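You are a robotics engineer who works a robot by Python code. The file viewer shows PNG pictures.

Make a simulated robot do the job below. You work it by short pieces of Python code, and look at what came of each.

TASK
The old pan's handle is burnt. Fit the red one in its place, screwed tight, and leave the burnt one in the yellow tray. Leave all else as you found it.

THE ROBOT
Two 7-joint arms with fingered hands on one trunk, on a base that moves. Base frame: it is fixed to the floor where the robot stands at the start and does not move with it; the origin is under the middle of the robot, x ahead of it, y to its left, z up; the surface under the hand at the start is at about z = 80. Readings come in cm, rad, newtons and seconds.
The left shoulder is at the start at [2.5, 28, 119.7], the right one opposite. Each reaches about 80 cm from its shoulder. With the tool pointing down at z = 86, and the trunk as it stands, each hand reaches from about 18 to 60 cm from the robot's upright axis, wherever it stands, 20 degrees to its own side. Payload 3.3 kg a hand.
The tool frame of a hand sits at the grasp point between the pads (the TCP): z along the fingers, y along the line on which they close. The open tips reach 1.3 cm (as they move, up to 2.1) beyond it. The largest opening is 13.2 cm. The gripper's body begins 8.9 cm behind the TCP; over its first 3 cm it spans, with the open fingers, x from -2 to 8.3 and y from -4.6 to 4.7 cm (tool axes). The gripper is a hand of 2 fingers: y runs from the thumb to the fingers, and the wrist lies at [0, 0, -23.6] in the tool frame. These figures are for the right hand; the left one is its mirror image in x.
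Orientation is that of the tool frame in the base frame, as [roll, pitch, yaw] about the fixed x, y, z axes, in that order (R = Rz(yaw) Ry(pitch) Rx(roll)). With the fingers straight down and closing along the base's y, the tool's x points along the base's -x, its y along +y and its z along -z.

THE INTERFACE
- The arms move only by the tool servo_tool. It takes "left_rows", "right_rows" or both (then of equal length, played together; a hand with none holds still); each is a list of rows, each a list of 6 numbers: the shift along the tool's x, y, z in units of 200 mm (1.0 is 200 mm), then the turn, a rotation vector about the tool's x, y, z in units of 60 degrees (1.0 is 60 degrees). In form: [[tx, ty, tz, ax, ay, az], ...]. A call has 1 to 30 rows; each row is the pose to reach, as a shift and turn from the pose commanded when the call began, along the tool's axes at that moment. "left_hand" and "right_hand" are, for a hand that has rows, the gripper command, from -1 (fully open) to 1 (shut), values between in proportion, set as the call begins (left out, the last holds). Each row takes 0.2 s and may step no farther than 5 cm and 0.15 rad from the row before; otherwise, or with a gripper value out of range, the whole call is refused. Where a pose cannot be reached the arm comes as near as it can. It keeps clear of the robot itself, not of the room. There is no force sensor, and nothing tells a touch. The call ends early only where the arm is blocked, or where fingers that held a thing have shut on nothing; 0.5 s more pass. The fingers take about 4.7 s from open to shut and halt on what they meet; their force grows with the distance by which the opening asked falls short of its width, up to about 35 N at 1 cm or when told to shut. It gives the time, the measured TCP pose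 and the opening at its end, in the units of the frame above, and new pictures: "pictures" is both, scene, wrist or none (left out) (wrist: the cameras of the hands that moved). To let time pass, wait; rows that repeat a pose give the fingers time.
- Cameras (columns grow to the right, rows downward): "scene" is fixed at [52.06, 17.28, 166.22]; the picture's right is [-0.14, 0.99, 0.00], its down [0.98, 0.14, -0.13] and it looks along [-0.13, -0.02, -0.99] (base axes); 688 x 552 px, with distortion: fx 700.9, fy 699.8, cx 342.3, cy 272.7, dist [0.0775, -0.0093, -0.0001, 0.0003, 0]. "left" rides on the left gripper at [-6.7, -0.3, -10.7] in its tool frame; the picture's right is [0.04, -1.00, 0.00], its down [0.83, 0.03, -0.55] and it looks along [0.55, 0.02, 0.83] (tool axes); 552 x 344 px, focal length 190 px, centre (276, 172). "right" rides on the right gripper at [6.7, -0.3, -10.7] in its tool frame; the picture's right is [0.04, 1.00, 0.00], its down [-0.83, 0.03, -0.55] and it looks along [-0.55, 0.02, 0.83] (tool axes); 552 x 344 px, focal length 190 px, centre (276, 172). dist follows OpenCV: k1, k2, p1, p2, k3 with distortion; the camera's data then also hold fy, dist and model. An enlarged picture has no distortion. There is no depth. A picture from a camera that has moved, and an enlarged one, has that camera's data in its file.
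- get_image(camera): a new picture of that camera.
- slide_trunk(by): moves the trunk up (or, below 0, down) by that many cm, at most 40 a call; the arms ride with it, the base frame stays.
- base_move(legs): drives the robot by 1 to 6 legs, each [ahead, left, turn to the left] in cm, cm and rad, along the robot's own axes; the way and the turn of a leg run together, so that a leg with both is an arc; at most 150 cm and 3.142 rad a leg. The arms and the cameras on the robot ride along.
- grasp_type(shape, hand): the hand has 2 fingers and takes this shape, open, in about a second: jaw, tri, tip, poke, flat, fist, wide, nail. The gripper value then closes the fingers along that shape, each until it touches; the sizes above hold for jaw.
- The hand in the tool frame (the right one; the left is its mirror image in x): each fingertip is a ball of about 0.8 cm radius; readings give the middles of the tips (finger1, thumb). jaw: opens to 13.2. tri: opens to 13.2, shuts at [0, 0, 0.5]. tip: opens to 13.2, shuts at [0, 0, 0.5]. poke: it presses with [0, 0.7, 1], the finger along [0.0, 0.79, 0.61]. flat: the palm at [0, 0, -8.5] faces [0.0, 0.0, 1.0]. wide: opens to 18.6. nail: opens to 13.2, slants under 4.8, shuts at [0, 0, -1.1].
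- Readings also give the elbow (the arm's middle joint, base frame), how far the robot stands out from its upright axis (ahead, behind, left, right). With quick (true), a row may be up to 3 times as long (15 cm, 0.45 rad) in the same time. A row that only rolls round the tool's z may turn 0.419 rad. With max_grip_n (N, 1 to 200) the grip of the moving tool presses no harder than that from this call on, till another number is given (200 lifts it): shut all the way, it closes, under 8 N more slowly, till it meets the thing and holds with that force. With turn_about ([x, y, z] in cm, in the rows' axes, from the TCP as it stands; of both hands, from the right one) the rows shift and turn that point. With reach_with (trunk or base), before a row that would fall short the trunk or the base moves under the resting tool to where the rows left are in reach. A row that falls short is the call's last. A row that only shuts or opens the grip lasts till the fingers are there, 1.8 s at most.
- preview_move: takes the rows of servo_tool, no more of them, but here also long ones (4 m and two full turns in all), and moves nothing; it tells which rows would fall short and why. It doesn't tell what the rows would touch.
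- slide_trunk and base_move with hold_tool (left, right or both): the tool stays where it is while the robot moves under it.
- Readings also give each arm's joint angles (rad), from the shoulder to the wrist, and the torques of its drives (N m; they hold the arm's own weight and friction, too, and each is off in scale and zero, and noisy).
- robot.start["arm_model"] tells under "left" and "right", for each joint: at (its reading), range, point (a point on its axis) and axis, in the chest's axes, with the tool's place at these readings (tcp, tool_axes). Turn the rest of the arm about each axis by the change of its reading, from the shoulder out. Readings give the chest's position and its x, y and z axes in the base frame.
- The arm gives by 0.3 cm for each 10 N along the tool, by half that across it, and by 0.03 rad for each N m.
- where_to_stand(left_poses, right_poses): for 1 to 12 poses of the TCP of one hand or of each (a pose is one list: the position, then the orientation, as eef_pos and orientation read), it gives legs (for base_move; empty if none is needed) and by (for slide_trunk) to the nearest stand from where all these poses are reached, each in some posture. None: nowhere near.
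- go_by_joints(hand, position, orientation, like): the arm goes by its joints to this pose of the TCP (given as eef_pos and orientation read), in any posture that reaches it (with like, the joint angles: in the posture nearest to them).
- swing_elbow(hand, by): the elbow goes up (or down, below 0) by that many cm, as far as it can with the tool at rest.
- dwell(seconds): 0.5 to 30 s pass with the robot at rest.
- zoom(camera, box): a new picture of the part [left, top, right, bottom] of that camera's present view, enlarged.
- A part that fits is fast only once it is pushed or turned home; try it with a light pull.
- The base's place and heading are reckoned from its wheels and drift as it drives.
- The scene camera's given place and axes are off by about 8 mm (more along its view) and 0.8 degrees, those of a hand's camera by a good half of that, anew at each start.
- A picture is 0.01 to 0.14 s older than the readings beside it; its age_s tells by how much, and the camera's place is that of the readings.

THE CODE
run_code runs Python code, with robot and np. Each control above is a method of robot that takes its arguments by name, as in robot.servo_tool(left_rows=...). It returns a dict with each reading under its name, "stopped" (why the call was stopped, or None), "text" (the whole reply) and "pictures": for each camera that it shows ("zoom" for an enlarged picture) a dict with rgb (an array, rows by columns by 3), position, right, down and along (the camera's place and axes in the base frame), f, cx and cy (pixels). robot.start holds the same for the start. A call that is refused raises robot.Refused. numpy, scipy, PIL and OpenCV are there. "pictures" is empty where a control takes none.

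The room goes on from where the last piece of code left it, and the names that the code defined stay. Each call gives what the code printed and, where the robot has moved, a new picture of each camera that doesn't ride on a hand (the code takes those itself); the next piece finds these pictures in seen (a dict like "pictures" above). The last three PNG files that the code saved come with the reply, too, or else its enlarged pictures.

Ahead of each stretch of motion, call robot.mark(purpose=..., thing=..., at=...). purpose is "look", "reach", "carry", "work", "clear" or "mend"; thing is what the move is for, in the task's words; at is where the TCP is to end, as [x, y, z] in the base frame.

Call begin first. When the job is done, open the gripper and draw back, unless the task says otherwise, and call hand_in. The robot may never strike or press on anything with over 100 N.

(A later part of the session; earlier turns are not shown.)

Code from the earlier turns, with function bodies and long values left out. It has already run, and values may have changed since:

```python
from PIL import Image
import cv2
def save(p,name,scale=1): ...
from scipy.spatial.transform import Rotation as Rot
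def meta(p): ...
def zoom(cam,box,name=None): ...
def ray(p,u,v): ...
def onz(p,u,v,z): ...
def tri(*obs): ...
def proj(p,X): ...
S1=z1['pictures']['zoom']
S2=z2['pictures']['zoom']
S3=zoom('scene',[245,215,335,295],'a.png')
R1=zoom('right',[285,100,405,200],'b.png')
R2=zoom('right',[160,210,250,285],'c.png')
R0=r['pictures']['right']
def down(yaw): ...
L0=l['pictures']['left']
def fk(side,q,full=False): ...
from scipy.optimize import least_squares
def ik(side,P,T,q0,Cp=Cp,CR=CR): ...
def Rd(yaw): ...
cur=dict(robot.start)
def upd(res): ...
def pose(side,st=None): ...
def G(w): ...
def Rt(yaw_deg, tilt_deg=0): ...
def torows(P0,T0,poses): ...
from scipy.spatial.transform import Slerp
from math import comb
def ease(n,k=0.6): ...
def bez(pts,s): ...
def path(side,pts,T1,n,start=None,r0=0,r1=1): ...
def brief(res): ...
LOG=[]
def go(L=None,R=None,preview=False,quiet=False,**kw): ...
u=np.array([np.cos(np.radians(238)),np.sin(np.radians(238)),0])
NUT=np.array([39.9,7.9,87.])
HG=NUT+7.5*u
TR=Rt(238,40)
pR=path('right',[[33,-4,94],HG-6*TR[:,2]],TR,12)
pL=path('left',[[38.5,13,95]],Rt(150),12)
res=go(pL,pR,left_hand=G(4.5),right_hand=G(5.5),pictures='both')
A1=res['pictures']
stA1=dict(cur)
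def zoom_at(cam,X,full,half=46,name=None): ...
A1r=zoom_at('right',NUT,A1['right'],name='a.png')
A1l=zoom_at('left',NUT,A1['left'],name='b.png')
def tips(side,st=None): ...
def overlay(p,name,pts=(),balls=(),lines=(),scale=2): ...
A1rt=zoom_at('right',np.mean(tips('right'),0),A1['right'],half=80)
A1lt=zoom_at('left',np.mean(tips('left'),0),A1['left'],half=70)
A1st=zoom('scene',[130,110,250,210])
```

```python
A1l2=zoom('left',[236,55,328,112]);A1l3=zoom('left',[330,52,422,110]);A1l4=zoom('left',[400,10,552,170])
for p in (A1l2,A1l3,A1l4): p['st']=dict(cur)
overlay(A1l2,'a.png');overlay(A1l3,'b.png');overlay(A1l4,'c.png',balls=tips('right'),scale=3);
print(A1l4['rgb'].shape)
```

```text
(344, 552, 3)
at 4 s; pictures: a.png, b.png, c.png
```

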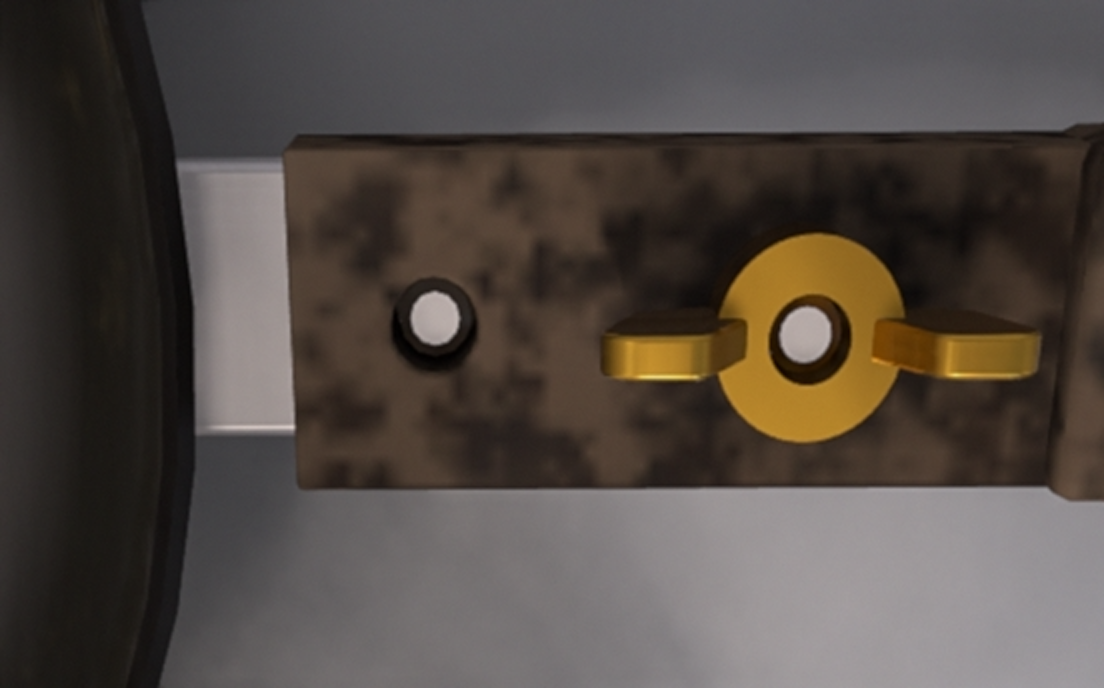

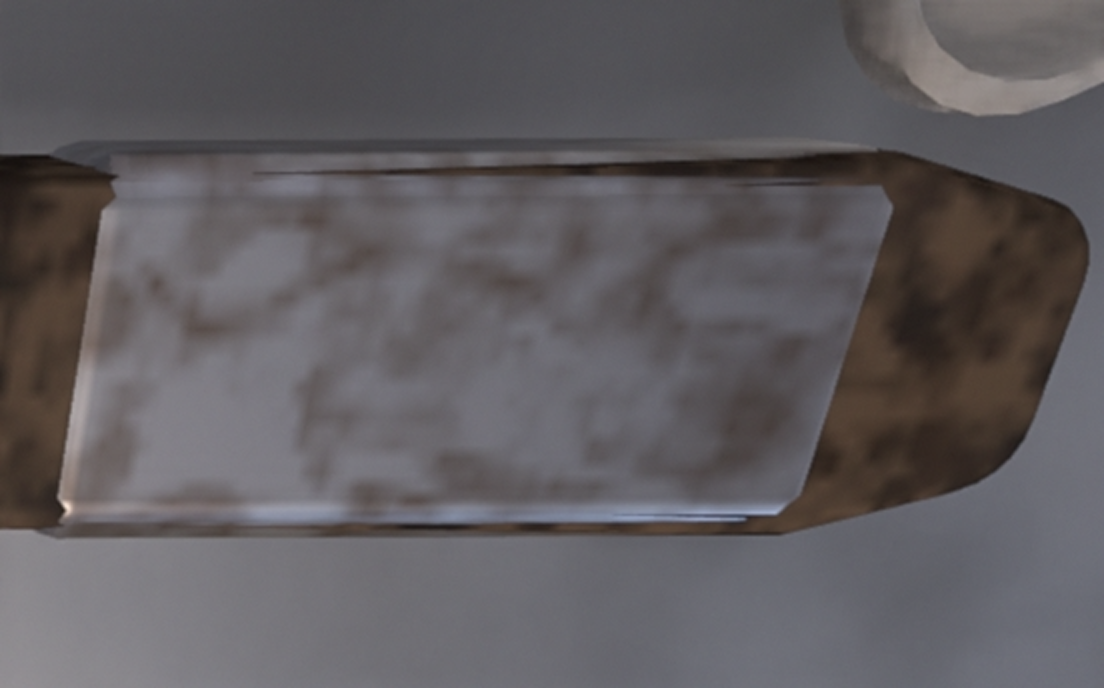

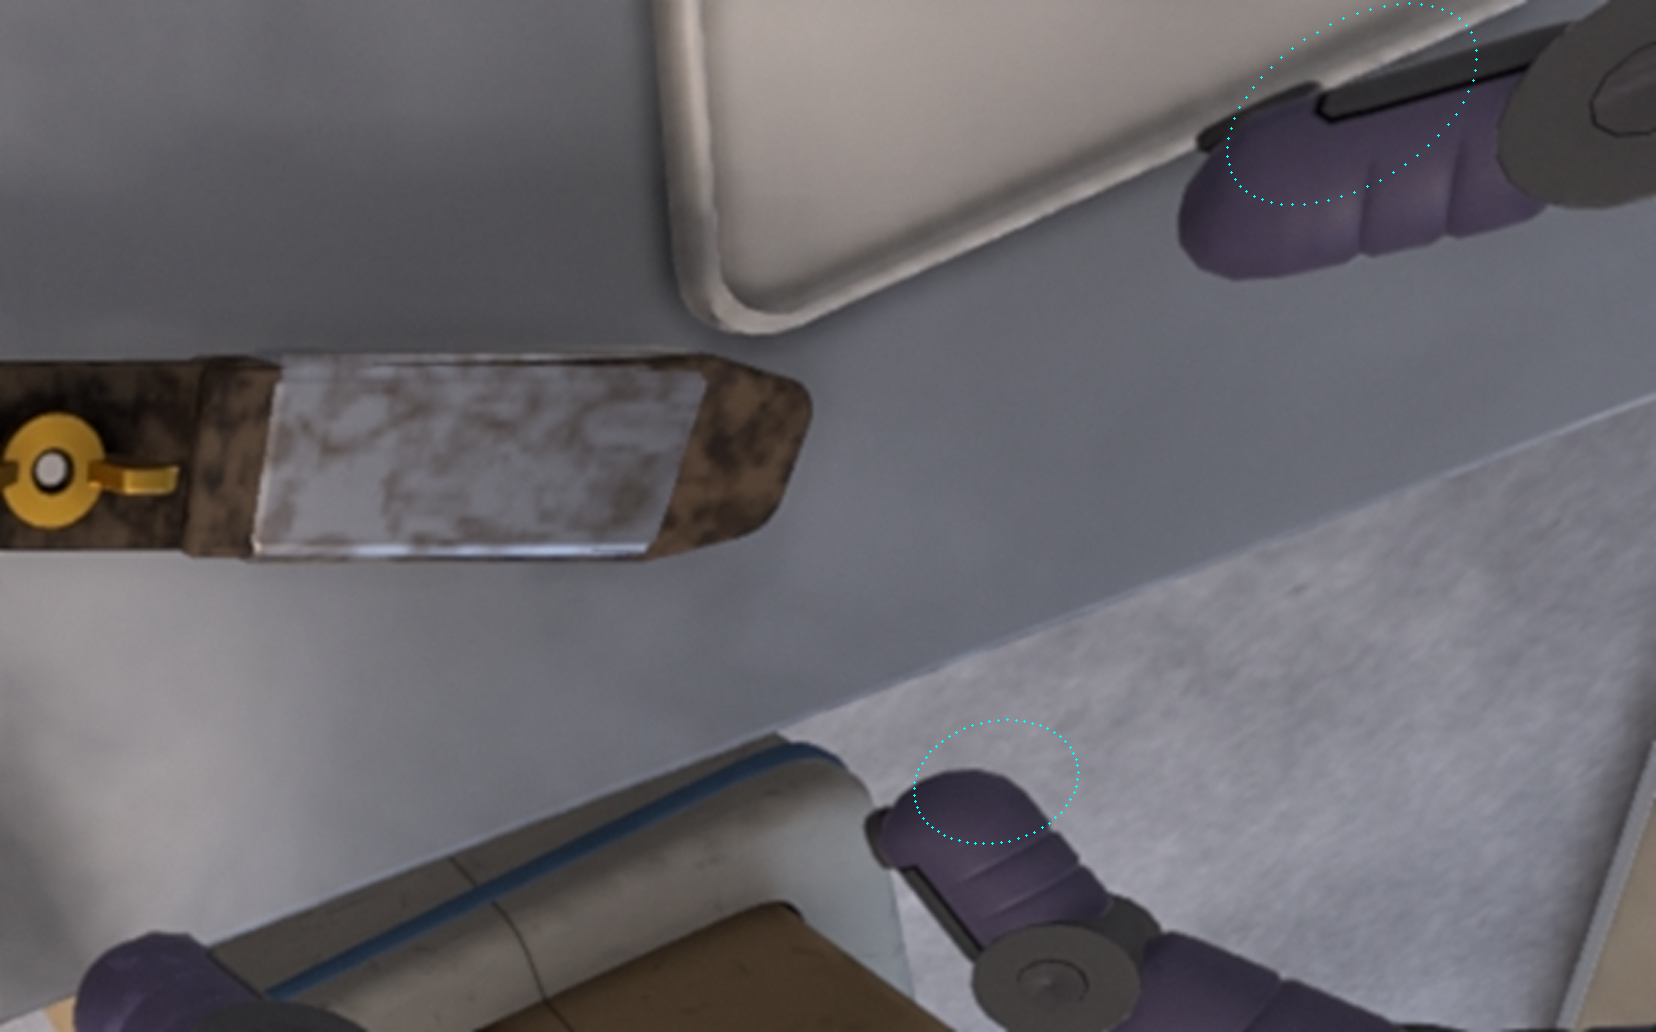

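```python
OBS=[];SIL=[]
def ob(cam,shot,p,sc,**pts):
    for k,(a,b) in pts.items(): OBS.append((cam,shot,meta(p),a/sc,b/sc,k))
def sil(cam,shot,p,sc,X,pts):
    SIL.append((cam,shot,meta(p),[(a/sc,b/sc) for a,b in pts],np.array(X)))
def tips_clean(side,st):
    P,T=pose(side,st);f=np.array(st[side+'_fingertips']);h=(f[0,1]-f[1,1])/2
    return [P+T@np.array([0,h-0.05,0.5]),P+T@np.array([0,-h-0.05,0.5])]
ob('scene','s',S1,1,t2B=(177,76),t2A=(121,142),t1B=(351,217),t1A=(294,283))
ob('right','r0',R1,1,t2B=(205,84),t2A=(155,143),t1B=(347,183),t1A=(299,232))
ob('left','l1',A1l3,2,t1A=(108,203),t1B=(62,503),t2A=(890,197),t2B=(792,506))
ob('right','r1',A1rt,2,t2A=(481,41),t2B=(672,46),t1A=(490,236),t1B=(648,240))
ob('right','r1',A1r,2,eA=(486,323),eB=(683,325),N=(585,285))
ob('left','l1',A1l2,2,eA=(284,151),eB=(299,488),N=(810,338),H=(434,324),P=(435,317),St=(806,334))
ob('scene','s',S3,1,eB=(495,334),eA=(398,448),N=(249.5,220.5),H=(391,343),P=(392,346),St=(251,223))
ob('scene','s',S2,1,r1=(114,88),r2=(94,174),rA=(87,49),rB=(157,60),rC=(174,62))
ob('right','r0',R2,1,r1=(227,102),r2=(240,148),rA=(192,80),rB=(253,83),rC=(265,58))
tr=tips_clean('right',stA1);tl=tips_clean('left',stA1)
sil('right','r1',A1rt,2,tr[1],[(319,345),(305,298),(272,270),(236,257),(303,395)])
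sil('right','r1',A1rt,2,tr[0],[(881,360),(895,316),(930,288),(892,405)])
sil('left','l1',A1lt,2,tl[0],[(279,400),(265,355),(235,322),(263,447)])
sil('left','l1',A1lt,2,tl[1],[(786,380),(800,330),(835,296),(880,280),(800,430)])
sil('scene','s',A1st,2,tr[0],[(841,375),(857,418),(888,445),(925,455),(965,446)])
sil('scene','s',A1st,2,tr[1],[(485,841),(515,870),(526,910),(517,948),(490,982)])
sil('left','l1',A1l4,3,tr[1],[(1178,225),(1190,180),(1197,263),(1240,280),(1300,272)])
sil('left','l1',A1l4,3,tr[0],[(970,769),(930,777),(900,797),(1010,781),(1035,805)])
CAMS=['scene','left','right']
CAL={c:np.zeros(6) for c in CAMS};PTS={}
def camR(p): return np.array([p['right'],p['down'],p['along']],float).T
def fix(cam,p,c=None,extra=None):
    c=CAL[cam] if c is None else c
    if extra is not None: c=c+extra
    q=dict(p);R=camR(p);R2_=R@Rot.from_rotvec(c[3:]).as_matrix()
    q['position']=np.array(p['position'])+R@c[:3];q['right'],q['down'],q['along']=R2_.T
    return q
def bundle(constraints=None,verbose=True):
    names=sorted({o[5] for o in OBS});shots=sorted({o[1] for o in OBS}|{s[1] for s in SIL})
    X0=[]
    for n in names:
        X0.append(PTS[n] if n in PTS else tri(*[(fix(o[0],o[2]),o[3],o[4]) for o in OBS if o[5]==n])[0])
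    pre=[(CAMS.index(o[0]),shots.index(o[1]),names.index(o[5]),np.array(o[2]['position']),camR(o[2]),camR(o[2]).T@ray(o[2],o[3],o[4])[1],o[5]) for o in OBS]
    pres=[(CAMS.index(s[0]),shots.index(s[1]),np.array(s[2]['position']),camR(s[2]),np.array([camR(s[2]).T@ray(s[2],*q)[1] for q in s[3]]),s[4]) for s in SIL]
    ns=len(shots)
    def f(x,show=False):
        C=x[:18].reshape(3,6);E=x[18:18+6*ns].reshape(ns,6);X=x[18+6*ns:].reshape(-1,3);out=[]
        cache={}
        def cam(ci,si):
            if (ci,si) not in cache:
                c=C[ci]+E[si];cache[ci,si]=(c[:3],Rot.from_rotvec(c[3:]).as_matrix())
            return cache[ci,si]
        for ci,si,ni,o,R,d,nm in pre:
            t,Q=cam(ci,si);v=X[ni]-(o+R@t);dd=R@Q@d;e=v-dd*(v@dd)
            sg=np.hypot(0.06 if nm[0] in 'te' else 0.015,np.linalg.norm(v)*(0.0003 if ci==0 else 0.001))
            out+=list(e/sg)
            if show and np.linalg.norm(e)>2*sg: print('  resid',shots[si],nm,round(np.linalg.norm(e),3))
        for ci,si,o,R,ds,B in pres:
            t,Q=cam(ci,si);v=B-(o+R@t);e=np.linalg.norm(np.cross(ds@(R@Q).T,v),axis=1)-0.8
            out+=list(e/0.07)
            if show: print('  sil',shots[si],e.round(2))
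        out+=list(C[0]/[.8,.8,1.2,.014,.014,.014])+list(C[1]/[.45,.45,.6,.008,.008,.008])+list(C[2]/[.45,.45,.6,.008,.008,.008])
        out+=list((E/[.04,.04,.04,.0015,.0015,.0015]).ravel())
        if constraints: out+=list(constraints(dict(zip(names,X))))
        return np.array(out)
    x0=np.r_[np.concatenate([CAL[c] for c in CAMS]),np.zeros(6*ns),np.ravel(X0)]
    s=least_squares(f,x0,method='lm');sd=np.sqrt(np.diag(np.linalg.inv(s.jac.T@s.jac)))
    if verbose: f(s.x,True)
    for i,c in enumerate(CAMS):
        CAL[c]=s.x[6*i:6*i+6];print(c,CAL[c],'sd',sd[6*i:6*i+6])
    for i,n in enumerate(names):
        k=18+6*ns+3*i;PTS[n]=s.x[k:k+3];print(n,PTS[n],'sd',sd[k:k+3])
    print('cost',2*s.cost)
bundle()
```

```text
resid r1 t1A 0.216
  sil r1 [-0.02 -0.    0.01  0.06 -0.01]
  sil r1 [-0.07 -0.05 -0.03 -0.04]
  sil l1 [ 0.06  0.01 -0.    0.06]
  sil l1 [0.04 0.05 0.06 0.09 0.04]
  sil s [ 0.03 -0.01 -0.04 -0.05 -0.05]
  sil s [-0.04 -0.02 -0.    0.01  0.06]
  sil l1 [-0.    0.01 -0.02  0.01  0.03]
  sil l1 [-0.01 -0.04 -0.07 -0.    0.04]
scene [ 0.135  0.207  1.469 -0.005  0.005 -0.011] sd [0.515 0.583 0.302 0.007 0.007 0.004]
left [ 0.271 -0.249 -0.344  0.007 -0.003 -0.014] sd [0.094 0.097 0.107 0.006 0.006 0.003]
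right [-0.39  -0.072  0.302  0.    -0.001  0.012] sd [0.081 0.099 0.106 0.006 0.004 0.005]
H [42.071 11.176 85.261] sd [0.064 0.048 0.293]
N [40.475  8.586 85.922] sd [0.045 0.039 0.09 ]
P [42.076 11.174 84.918] sd [0.065 0.049 0.299]
St [40.506  8.597 85.824] sd [0.094 0.048 0.508]
eA [43.758 11.56  84.975] sd [0.068 0.065 0.136]
eB [41.565 12.886 84.952] sd [0.068 0.066 0.132]
r1 [ 57.596 -18.76   80.872] sd [0.153 0.177 0.302]
r2 [ 60.647 -18.847  80.841] sd [0.17  0.185 0.317]
rA [ 56.407 -20.003  80.773] sd [0.152 0.184 0.304]
rB [ 56.402 -17.467  80.872] sd [0.144 0.165 0.29 ]
rC [ 56.45  -17.413  79.524] sd [0.15  0.169 0.304]
t1A [39.797  5.138 85.39 ] sd [0.05  0.049 0.088]
t1B [37.727  6.369 85.39 ] sd [0.05  0.049 0.086]
t2A [36.562 -0.195 85.379] sd [0.045 0.047 0.074]
t2B [34.533  1.034 85.42 ] sd [0.045 0.046 0.074]
cost 61.109485200492315
at 4 s; pictures: none, as the robot has not moved
```

```python
AZ=58.6
u=-np.array([np.cos(np.radians(AZ)),np.sin(np.radians(AZ)),0]);w=np.array([-u[1],u[0],0])
NUT=PTS['N'].copy()
TR=Rt(180+AZ,40)
tc=(PTS['t1A']+PTS['t1B']+PTS['t2A']+PTS['t2B'])/4
print('tape centre rel',(tc-NUT)@u,(tc-NUT)@w)
HG=NUT+7.5*u+((tc-NUT)@w)*w;HG[2]=84.5;HG=HG-0.5*TR[:,2]+0.05*TR[:,1]
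robot.mark(purpose='reach',thing='burnt handle and its wing nut',at=list(map(float,HG)))
pR=path('right',[HG],TR,8)
pL=path('left',[[NUT[0],NUT[1],94],[NUT[0],NUT[1],89.6]],Rt(AZ+90),8)
res=go(pL,pR,right_hand=G(3.6),pictures='both')
A2=res['pictures'];stA2=dict(cur)
A2r=zoom_at('right',NUT+[0,0,1],fix('right',A2['right']))
A2rt=zoom_at('right',HG+[0,0,1],fix('right',A2['right']),half=75)
A2l=zoom_at('left',NUT+[0,0,1],fix('left',A2['left']),half=55)
overlay(fix('right',A2r),'a.png',pts=[NUT],balls=tips_clean('left',cur))
overlay(fix('right',A2rt),'b.png',pts=[PTS[k] for k in ['t1A','t1B','t2A','t2B']],balls=tips_clean('right',cur))
overlay(fix('left',A2l),'c.png',pts=[NUT,PTS['H']],balls=tips_clean('left',cur));
```

```text
tape centre rel 6.424082217172111 0.03072874889428634
t 5.6 stopped None
left [40.59, 8.49, 89.51] [179.9  -0.2 148.6] gap 4.41 
  q [1.904, 0.0, -2.044, 1.484, -1.126, 0.344, -2.201] 
  tau [13.22, 1.61, 4.39, -1.33, 0.11, -0.12, 0.07] elbow [30.7, 25.6, 127.18]
right [36.24, 1.95, 84.84] [ 180.    40.  -121.5] gap 3.6 
  q [1.461, 0.305, -1.909, 2.002, -0.595, -0.628, 0.346] 
  tau [16.74, -0.54, 3.89, 1.8, 0.99, -0.16, -0.06] elbow [30.81, -34.03, 114.46]
at 6 s; pictures: scene, a.png, b.png, c.png
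```

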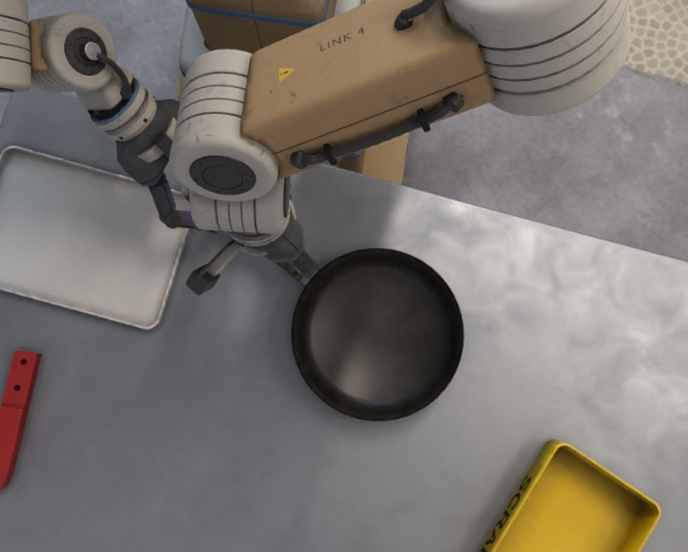

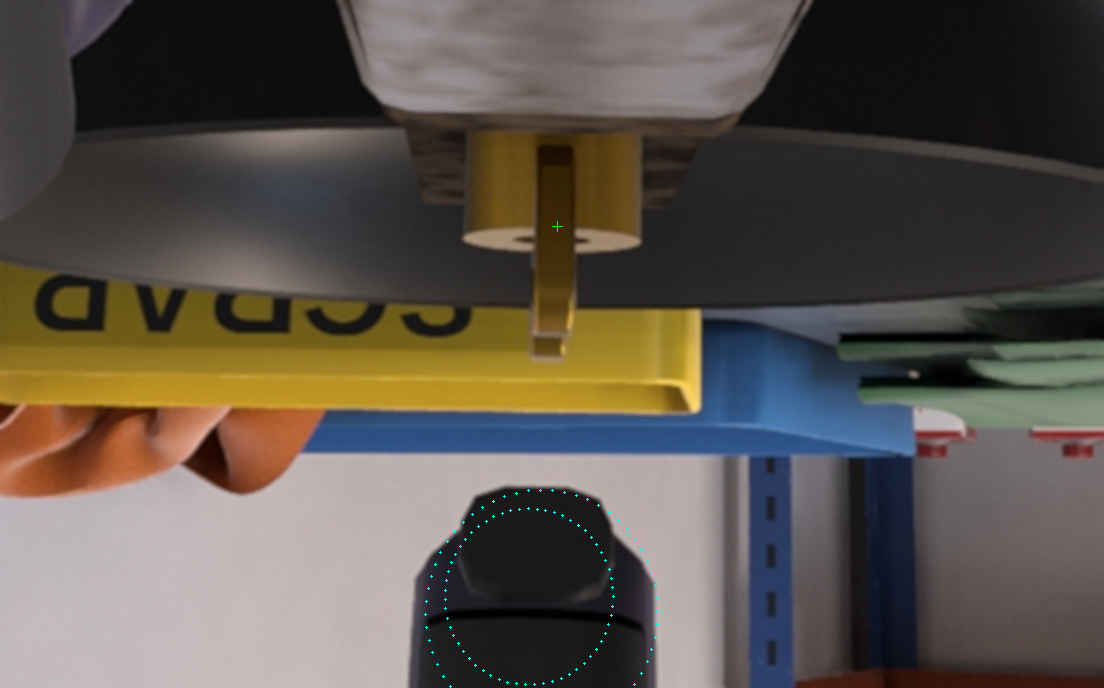

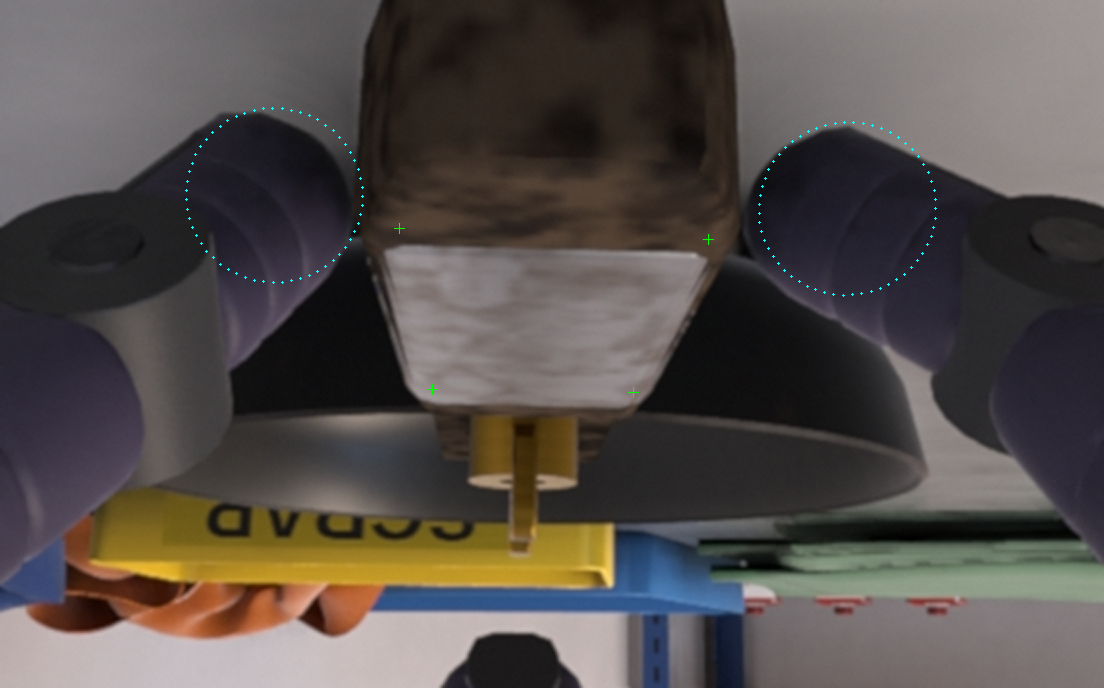

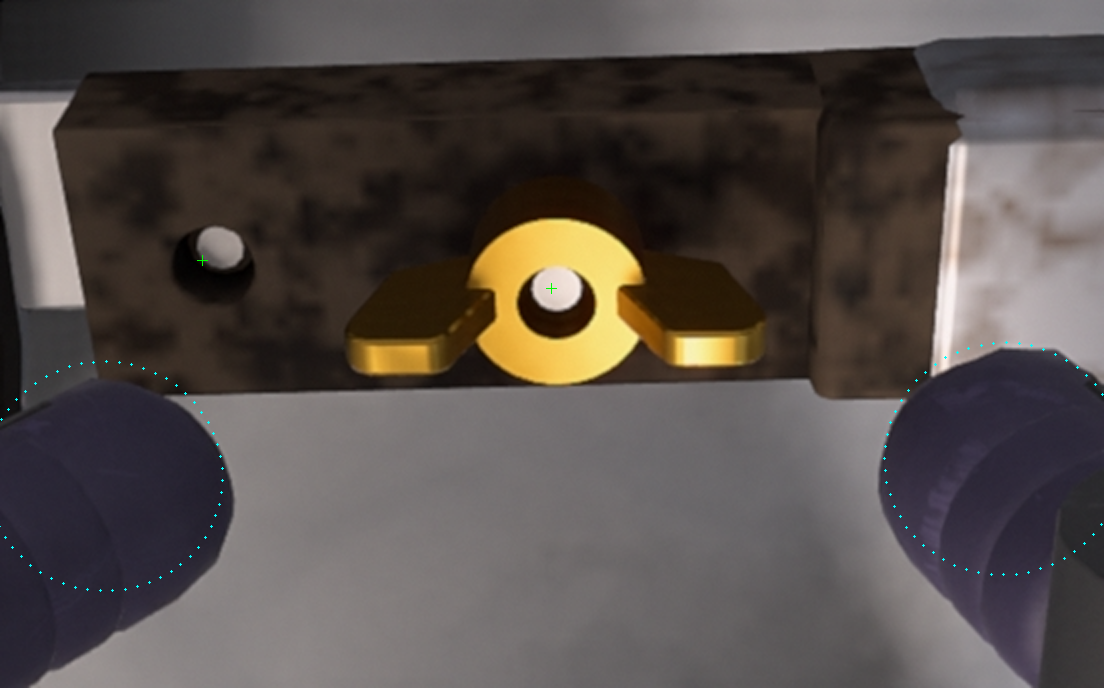

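```python
import inspect
def H4(P,T):
    M=np.eye(4);M[:3,:3]=T;M[:3,3]=P;return M
# chain of commanded poses
oldHG=np.array([39.9,7.9,87.])+7.5*np.array([np.cos(np.radians(238)),np.sin(np.radians(238)),0]);oldHG[2]=86
tg={'left':[H4([38.5,13,95],Rt(150)),H4(*pL[-1])],'right':[H4(oldHG-6*Rt(238,40)[:,2],Rt(238,40)),H4(*pR[-1])]}
CMD={};ERR={'left':[],'right':[]}
for s in ['left','right']:
    C=H4(pose(s,robot.start)[0],Rt(180));sts=[robot.start,stA1,stA2]
    for k in range(3):
        M=H4(*pose(s,sts[k]));e=np.r_[M[:3,3]-C[:3,3],Rot.from_matrix(M[:3,:3]@C[:3,:3].T).as_rotvec()];ERR[s].append(e);print(s,k,e)
        if k<2: C=C@np.linalg.inv(M)@tg[s][k]
    CMD[s]=C
# camera place in the tool frame, by the readings
for s,ps,sts in [('left',[L0,A1['left'],A2['left']],[robot.start,stA1,stA2]),('right',[R0,A1['right'],A2['right']],[robot.start,stA1,stA2])]:
    for p,st in zip(ps,sts):
        P,T=pose(s,st);print(s,T.T@(p['position']-P),T.T@p['along'],T.T@p['right'])
print(cur['left_fingertips'],cur['right_fingertips'],cur['chest position'],cur['robot x, y, heading'])
```

```text
left 0 [ 0.     0.     0.    -0.001  0.002 -0.001]
left 1 [-0.175  0.092  0.199 -0.002  0.003  0.003]
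left 2 [-0.061 -0.007  0.112  0.001  0.005  0.004]
right 0 [ 0.     0.     0.    -0.001  0.001 -0.001]
right 1 [-0.034 -0.021  0.173 -0.    -0.002 -0.001]
right 2 [-0.165  0.007  0.134  0.001 -0.002 -0.003]
left [ -6.549  -0.092 -10.663] [0.551 0.022 0.834] [ 0.04  -0.999 -0.   ]
left [ -6.641  -0.227 -10.62 ] [0.553 0.023 0.833] [ 0.039 -0.999  0.001]
left [ -6.52  -0.24 -10.66] [0.552 0.022 0.833] [ 0.04  -0.999  0.001]
right [  6.73   -0.32  -10.663] [-0.552  0.022  0.834] [ 0.04   0.999 -0.   ]
right [  6.836  -0.126 -10.883] [-0.553  0.022  0.833] [0.04  0.999 0.   ]
right [  6.738  -0.273 -10.824] [-0.552  0.022  0.833] [0.041 0.999 0.001]
[[-0.09, 3.09, 0.55], [0.06, -3.13, 0.45]] [[0.0, 2.61, 0.47], [0.08, -2.67, 0.39]] [1.17, -0.05, 119.59] [0.38, -0.03, 0.0]
at 6 s; pictures: none, as the robot has not moved
```

```python
CH={}
for s,ps in [('left',[L0,A1['left'],A2['left']]),('right',[R0,A1['right'],A2['right']])]:
    C=H4(pose(s,robot.start)[0],Rt(180));sts=[robot.start,stA1,stA2];CH[s]=[]
    for k in range(3):
        M=H4(*pose(s,sts[k]));P,T=C[:3,3],C[:3,:3];p=ps[k];CH[s].append(C.copy())
        Cp_=np.array(sts[k]['chest position']);CR_=np.array(sts[k]['chest axes']).T
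        print(s,k,T.T@(p['position']-P),(T.T@p['along']).round(4)*100,(T.T@p['right']).round(4)*100,'fk',CR_@fk(s,sts[k][s+'_joint angles'])[0]+Cp_-P)
        if k<2: C=C@np.linalg.inv(M)@tg[s][k]
for i in range(3):
    g=robot.get_image(camera='left');print(g['pictures']['left']['position'],g.get('left_eef_pos'),g.get('left_joint torques'))
print(A2['left']['position'],A2l['position'])
```

```text
left 0 [ -6.57  -0.09 -10.65] [55.27  2.16 83.31] [  4.03 -99.92  -0.08] fk [-0.243 -0.096  0.298]
left 1 [ -6.459  -0.179 -10.811] [55.42  1.82 83.21] [  3.57 -99.94  -0.19] fk [-0.364 -0.119  0.392]
left 2 [ -6.519  -0.236 -10.744] [55.58  1.9  83.1 ] [  3.57 -99.93  -0.11] fk [-0.317 -0.258  0.446]
right 0 [  6.72  -0.31 -10.67] [-55.13   2.13  83.41] [ 3.95 99.92  0.05] fk [-0.207 -0.071  0.359]
right 1 [  6.761  -0.09  -11.033] [-55.34   2.11  83.27] [ 4.06 99.92  0.18] fk [-0.257 -0.22   0.453]
right 2 [  6.732  -0.092 -10.968] [-55.34   1.88  83.25] [ 3.95 99.92  0.38] fk [-0.297 -0.122  0.477]
[ 46.05   4.86 100.15] None None
[ 46.05   4.86 100.15] None None
[ 46.05   4.86 100.15] None None
[ 46.05   4.86 100.15] [ 46.05   4.86 100.15]
at 6 s; pictures: none, as the robot has not moved
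```

```python
CN={'left':np.array([-6.68,-0.27,-10.72]),'right':np.array([6.68,-0.27,-10.72])}
for s,ps in [('left',[L0,A1['left'],A2['left']]),('right',[R0,A1['right'],A2['right']])]:
    sts=[robot.start,stA1,stA2]
    d=[pose(s,st)[0]-C[:3,3] for st,C in zip(sts,CH[s])]+[p['position']-pose(s,st)[1]@CN[s]-C[:3,3] for p,st,C in zip(ps,sts,CH[s])]
    off=np.mean(d,0);ro=np.mean([e[3:] for e in ERR[s][1:]],0);print(s,off,np.std(d,0),ro)
    for C in CH[s]: C[:3,3]+=off
    CMD[s]=CH[s][-1].copy()
    print(CMD[s][:3,3],Rot.from_matrix(CMD[s][:3,:3]).as_euler('xyz',degrees=True))
SH={'r0':('right',0),'r1':('right',1),'r2':('right',2),'l1':('left',1),'l2':('left',2)}
ob('right','r2',A2r,2,N=(552,239),eA=(421,204),eB=(672,209))
ob('right','r2',A2rt,2,t2A=(388,247),t2B=(706,257),t1A=(420,400),t1B=(634,405))
ob('left','l2',A2l,2,N=(556,302),H=(214,265),P=(220,247),St=(556,288),eA=(54,130),t1A=(955,133))
tr=tips_clean('right',stA2);tl=tips_clean('left',stA2)
sil('right','r2',A2rt,2,tr[1],[(353,200),(340,158),(305,127),(338,255)])
sil('right','r2',A2rt,2,tr[0],[(744,215),(757,170),(795,140),(758,257)])
sil('left','l2',A2l,2,tl[0],[(234,500),(218,440),(175,400),(215,557)])
sil('left','l2',A2l,2,tl[1],[(878,480),(893,415),(935,372),(897,535)])
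sil('right','r2',A2r,2,tl[1],[(414,600),(656,600)])
sts=[robot.start,stA1,stA2]
def best(s,k,campos):
    P,T=pose(s,sts[k]);return (2*CH[s][k][:3,3]+P+campos-T@CN[s])/4,T
raw={'r0':R0,'r1':A1['right'],'r2':A2['right'],'l1':A1['left'],'l2':A2['left']}
BP={sh:best(*SH[sh],raw[sh]['position']) for sh in SH}
for o in OBS+SIL:
    if o[1] in SH: P,T=BP[o[1]];o[2]['position']=P+T@CN[o[0]]
for s_ in SIL:
    for sh,(s,k) in SH.items():
        if k and min(np.linalg.norm(s_[4]-t) for t in tips_clean(s,sts[k]))<1e-6:
            s_[4][:]+=BP[sh][0]-pose(s,sts[k])[0];break
def cons(X): return list((X['N']-X['St'])[:2]/0.02)+[(X['eA'][2]-X['eB'][2])/0.05,(X['eA'][2]+0.02-X['H'][2])/0.05]
bundle(cons)
NUT=PTS['N'].copy()
p=dict(A2l);p['position']=BP['l2'][0]+BP['l2'][1]@CN['left'];p=fix('left',p)
def onplane(p,uu,vv,X,n):
    o,d=ray(p,uu,vv);return o+d*((X-o)@n)/(d@n)
for a in [(648,252),(725,263),(764,315),(762,330),(745,336),(678,337),(660,325),(620,287),(470,258),(395,270),(349,322),(350,340),(365,346),(432,344),(490,291)]:
    X=onplane(p,a[0]/2,a[1]/2,NUT+0.165*w,w);print(a,round((X-NUT)@u,2),round(X[2],2))
p=dict(A2r);p['position']=BP['r2'][0]+BP['r2'][1]@CN['right'];p=fix('right',p)
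print(onplane(p,548/2,359/2,NUT-1.5*u,u),onplane(p,552/2,335/2,NUT+1.0*u,u),onplane(p,555/2,146/2,NUT+0.8*u,u))
print('nail',onplane(p,538/2,487/2,BP['l2'][0]+3.5*u,u),BP['l2'][0],BP['r2'][0])
```

```text
left [-0.123  0.086  0.068] [0.07  0.069 0.082] [-0.001  0.004  0.004]
[40.528  8.583 89.465] [179.82    0.077 148.404]
right [-0.124 -0.048  0.104] [0.102 0.051 0.097] [ 0.    -0.002 -0.002]
[36.281  1.895 84.81 ] [ 179.891   39.953 -121.415]
  resid r1 t1A 0.204
  sil r1 [ 0.01  0.01 -0.01  0.02  0.03]
  sil r1 [-0.03 -0.02 -0.03 -0.  ]
  sil l1 [ 0.05 -0.   -0.01  0.05]
  sil l1 [0.02 0.01 0.02 0.05 0.04]
  sil s [ 0.01 -0.03 -0.05 -0.04 -0.03]
  sil s [-0.05 -0.02 -0.01  0.01  0.07]
  sil l1 [ 0.    0.03 -0.03 -0.02  0.01]
  sil l1 [-0.02 -0.05 -0.06 -0.01  0.03]
  sil r2 [ 0.04  0.03 -0.    0.06]
  sil r2 [ 0.03  0.03 -0.   -0.01]
  sil l2 [0.04 0.04 0.01 0.03]
  sil l2 [0.02 0.03 0.04 0.  ]
  sil r2 [ 0.09 -0.  ]
scene [ 0.085  0.088  1.239 -0.007  0.006 -0.009] sd [0.497 0.58  0.244 0.007 0.006 0.004]
left [ 0.224 -0.34  -0.359  0.001 -0.003 -0.009] sd [0.077 0.08  0.085 0.005 0.005 0.003]
right [-0.212 -0.197  0.274 -0.006 -0.006  0.01 ] sd [0.061 0.071 0.088 0.004 0.003 0.004]
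H [42.026 11.159 85.109] sd [0.042 0.038 0.077]
N [40.451  8.579 85.983] sd [0.032 0.027 0.052]
P [42.032 11.156 84.766] sd [0.044 0.039 0.098]
St [40.455  8.579 85.741] sd [0.034 0.028 0.082]
eA [43.741 11.522 85.085] sd [0.051 0.051 0.073]
eB [41.547 12.867 85.077] sd [0.054 0.056 0.075]
r1 [ 57.51  -18.743  81.223] sd [0.135 0.143 0.236]
r2 [ 60.555 -18.832  81.209] sd [0.148 0.148 0.246]
rA [ 56.319 -19.979  81.127] sd [0.134 0.149 0.239]
rB [ 56.322 -17.454  81.206] sd [0.126 0.133 0.227]
rC [ 56.371 -17.4    79.864] sd [0.133 0.137 0.238]
t1A [39.767  5.129 85.465] sd [0.038 0.039 0.056]
t1B [37.682  6.374 85.455] sd [0.04  0.045 0.057]
t2A [36.511 -0.188 85.438] sd [0.039 0.042 0.051]
t2B [34.476  1.045 85.466] sd [0.037 0.043 0.051]
cost 54.72121634657198
(648, 252) 0.78 85.47
(725, 263) 1.42 85.72
(764, 315) 1.67 86.67
(762, 330) 1.64 86.93
(745, 336) 1.5 87.02
(678, 337) 0.97 87.01
(660, 325) 0.84 86.8
(620, 287) 0.53 86.11
(470, 258) -0.74 85.49
(395, 270) -1.37 85.68
(349, 322) -1.66 86.61
(350, 340) -1.62 86.92
(365, 346) -1.49 87.03
(432, 344) -0.96 87.02
(490, 291) -0.54 86.12
[41.222  9.865 86.896] [39.932  7.724 86.893] [40.037  7.894 85.324]
nail [38.749  5.55  88.133] [40.529  8.564 89.473] [36.246  1.898 84.836]
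at 6 s; pictures: none, as the robot has not moved
```

```python
def cmd(side): return CMD[side][:3,3].copy(),CMD[side][:3,:3].copy()
def path(side,pts,T1,n,start=None,r0=0,r1=1):
    P0,T0=start or cmd(side)
    sl=Slerp([0,1],Rot.from_matrix([T0,T1]))
    return [(bez([P0]+list(pts),s),sl(np.clip((s-r0)/(r1-r0),0,1)).as_matrix()) for s in ease(n)]
def go(L=None,R=None,preview=False,quiet=False,**kw):
    a={}
    if L is not None: a['left_rows']=torows(*cmd('left'),L)
    if R is not None: a['right_rows']=torows(*cmd('right'),R)
    if preview:
        print(robot.preview_move(**a)['text']);return
    res=upd(robot.servo_tool(**a,**kw));LOG.append(res)
    for s,X in [('left',L),('right',R)]:
        if X is not None: CMD[s]=H4(*X[-1])
    if not quiet or res['stopped']:
        brief(res)
        for s in CMD:
            P,T=pose(s);print(' off',s,P-cmd(s)[0],Rot.from_matrix(T@cmd(s)[1].T).as_rotvec())
    if res['stopped']: print(res['text'])
    return res
def look(cam,X,half=46,name=None,**kw):
    full=robot.get_image(camera=cam)['pictures'][cam]
    p=zoom_at(cam,X,fix(cam,full),half=half)
    p['im']=overlay(fix(cam,p),name,**kw)
    return p
def nutpose(yaw,z,c=None):
    c=NUT if c is None else c
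    T=Rt(yaw);return np.array([c[0],c[1],z])+0.04*T[:,1],T
YAW0=AZ+90;Z0=87.1
robot.mark(purpose='reach',thing='wing nut',at=[float(NUT[0]),float(NUT[1]),Z0])
pL=path('left',[nutpose(YAW0,Z0)[0]],Rt(YAW0),5)
res=go(pL,[cmd('right')]*5,right_hand=1,left_hand=G(4.0))
B1r=look('right',NUT+[0,0,0.8],name='a.png',pts=[NUT],balls=tips_clean('left',cur))
B1l=look('left',NUT+[0,0,0.5],half=55,name='b.png',pts=[NUT,PTS['H']],balls=tips_clean('left',cur))
```

```text
t 6.9 stopped None
left [40.44, 8.38, 87.07] [179.9  -0.2 148.6] gap 4.02 
  q [1.848, -0.01, -2.072, 1.47, -1.096, 0.298, -2.203] 
  tau [13.03, 1.43, 4.48, -1.35, 0.05, -0.11, 0.05] elbow [30.82, 25.16, 125.62]
right [36.31, 2.08, 84.85] [ 179.9   40.  -121.6] gap 2.46 
  q [1.459, 0.304, -1.909, 2.0, -0.597, -0.627, 0.346] 
  tau [17.64, -0.77, 4.52, 1.74, 1.1, -0.07, -0.03] elbow [30.81, -34.03, 114.46]
 off left [-0.032 -0.233 -0.03 ] [0.003 0.003 0.   ]
 off right [0.029 0.185 0.04 ] [ 0.001 -0.001 -0.004]
at 7 s; pictures: scene, a.png, b.png
```

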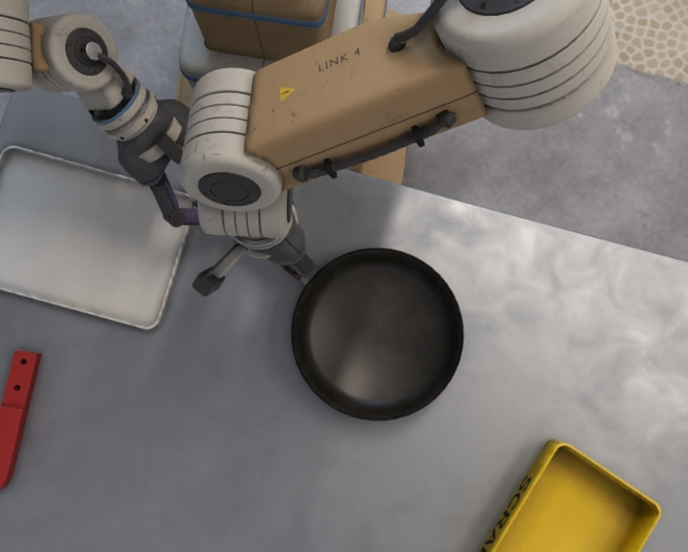

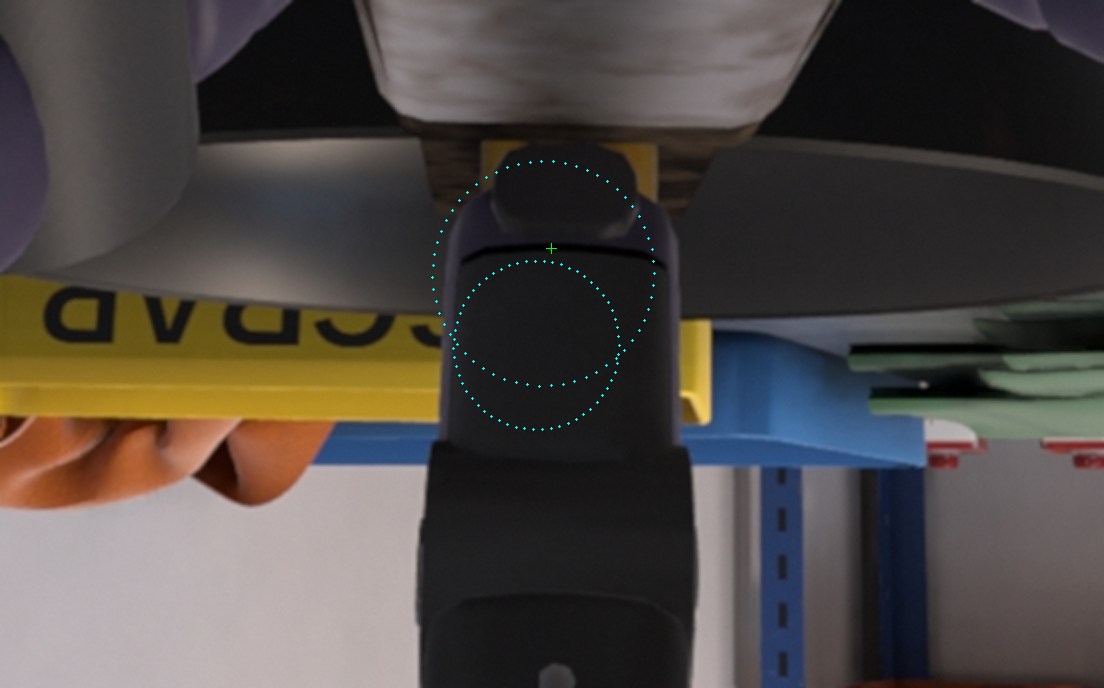

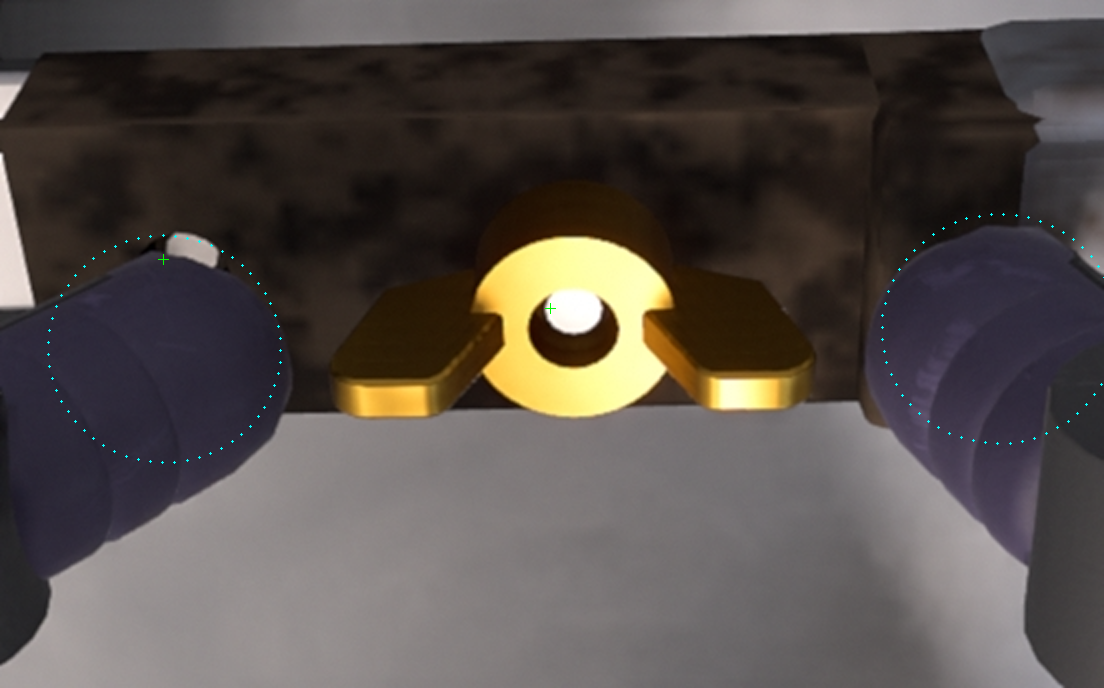

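```python
CRN={s:np.mean([pose(s,st)[1].T@camR(p) for p,st in zip(ps,sts)],0) for s,ps in [('left',[L0,A1['left'],A2['left']]),('right',[R0,A1['right'],A2['right']])]}
def recam(cam,p):
    q=dict(p)
    if cam!='scene':
        P,T=cmd(cam);q['position']=P+T@CN[cam];q['right'],q['down'],q['along']=(T@CRN[cam]).T
    return q
def ctips(side):
    P,T=cmd(side);h=cur[side+'_finger_gap']/2+0.82
    return [P+T@np.array([0,h-0.04,0.5]),P+T@np.array([0,-h-0.04,0.5])]
def look(cam,X,half=46,name=None,**kw):
    full=recam(cam,robot.get_image(camera=cam)['pictures'][cam])
    p0=recam(cam,zoom_at(cam,X,fix(cam,full),half=half));p=fix(cam,p0);p['raw']=meta(p0)
    p['im']=overlay(p,name,**kw)
    return p
def both(name='a.png',X=None,hl=55,hr=46,**kw):
    X=NUT if X is None else X
    a=look('right',X+[0,0,0.8],half=hr,pts=[X],**kw);b=look('left',X+[0,0,0.5],half=hl,pts=[X],**kw)
    Image.fromarray(np.vstack([a['im'],b['im']])).save(name);return a,b
robot.mark(purpose='work',thing='wing nut',at=[float(NUT[0]),float(NUT[1]),Z0])
res=go([cmd('left')],left_hand=1)
C1=both('a.png')
res=go([nutpose(YAW0+a,Z0) for a in (2,5,9)])
C2=both('b.png')
```

```text
t 8.2 stopped None
left [40.33, 8.36, 87.1] [-179.9   -0.1  148.7] gap 2.96 
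  q [1.848, -0.007, -2.07, 1.471, -1.094, 0.297, -2.203] 
  tau [13.3, 1.69, 3.78, -1.79, -0.38, -0.19, 0.0] elbow [30.82, 25.16, 125.62]
right [36.34, 2.06, 84.88] [ 179.9   40.  -121.6] gap 2.46 
  q [1.461, 0.304, -1.908, 2.0, -0.595, -0.627, 0.346] 
  tau [17.32, -1.58, 4.3, 1.35, 1.02, -0.13, -0.05] elbow [30.81, -34.03, 114.46]
 off left [-0.142 -0.253  0.   ] [-0.     0.003  0.002]
 off right [0.059 0.165 0.07 ] [ 0.001 -0.001 -0.004]
t 9.3 stopped None
left [40.43, 8.47, 87.15] [179.8  -0.1 157.7] gap 2.92 
  q [1.834, -0.003, -2.044, 1.461, -1.127, 0.283, -2.059] 
  tau [12.43, 1.05, 3.15, -2.09, -0.38, -0.47, 0.04] elbow [30.99, 25.26, 125.33]
right [36.36, 2.08, 84.87] [ 179.9   40.  -121.6] gap 2.45 
  q [1.461, 0.304, -1.909, 1.998, -0.595, -0.627, 0.346] 
  tau [16.64, -1.5, 3.87, 1.65, 0.94, 0.01, -0.06] elbow [30.81, -34.03, 114.46]
 off left [-0.036 -0.146  0.05 ] [0.004 0.    0.001]
 off right [0.079 0.185 0.06 ] [ 0.001 -0.001 -0.004]
at 9 s; pictures: scene, a.png, b.png
```

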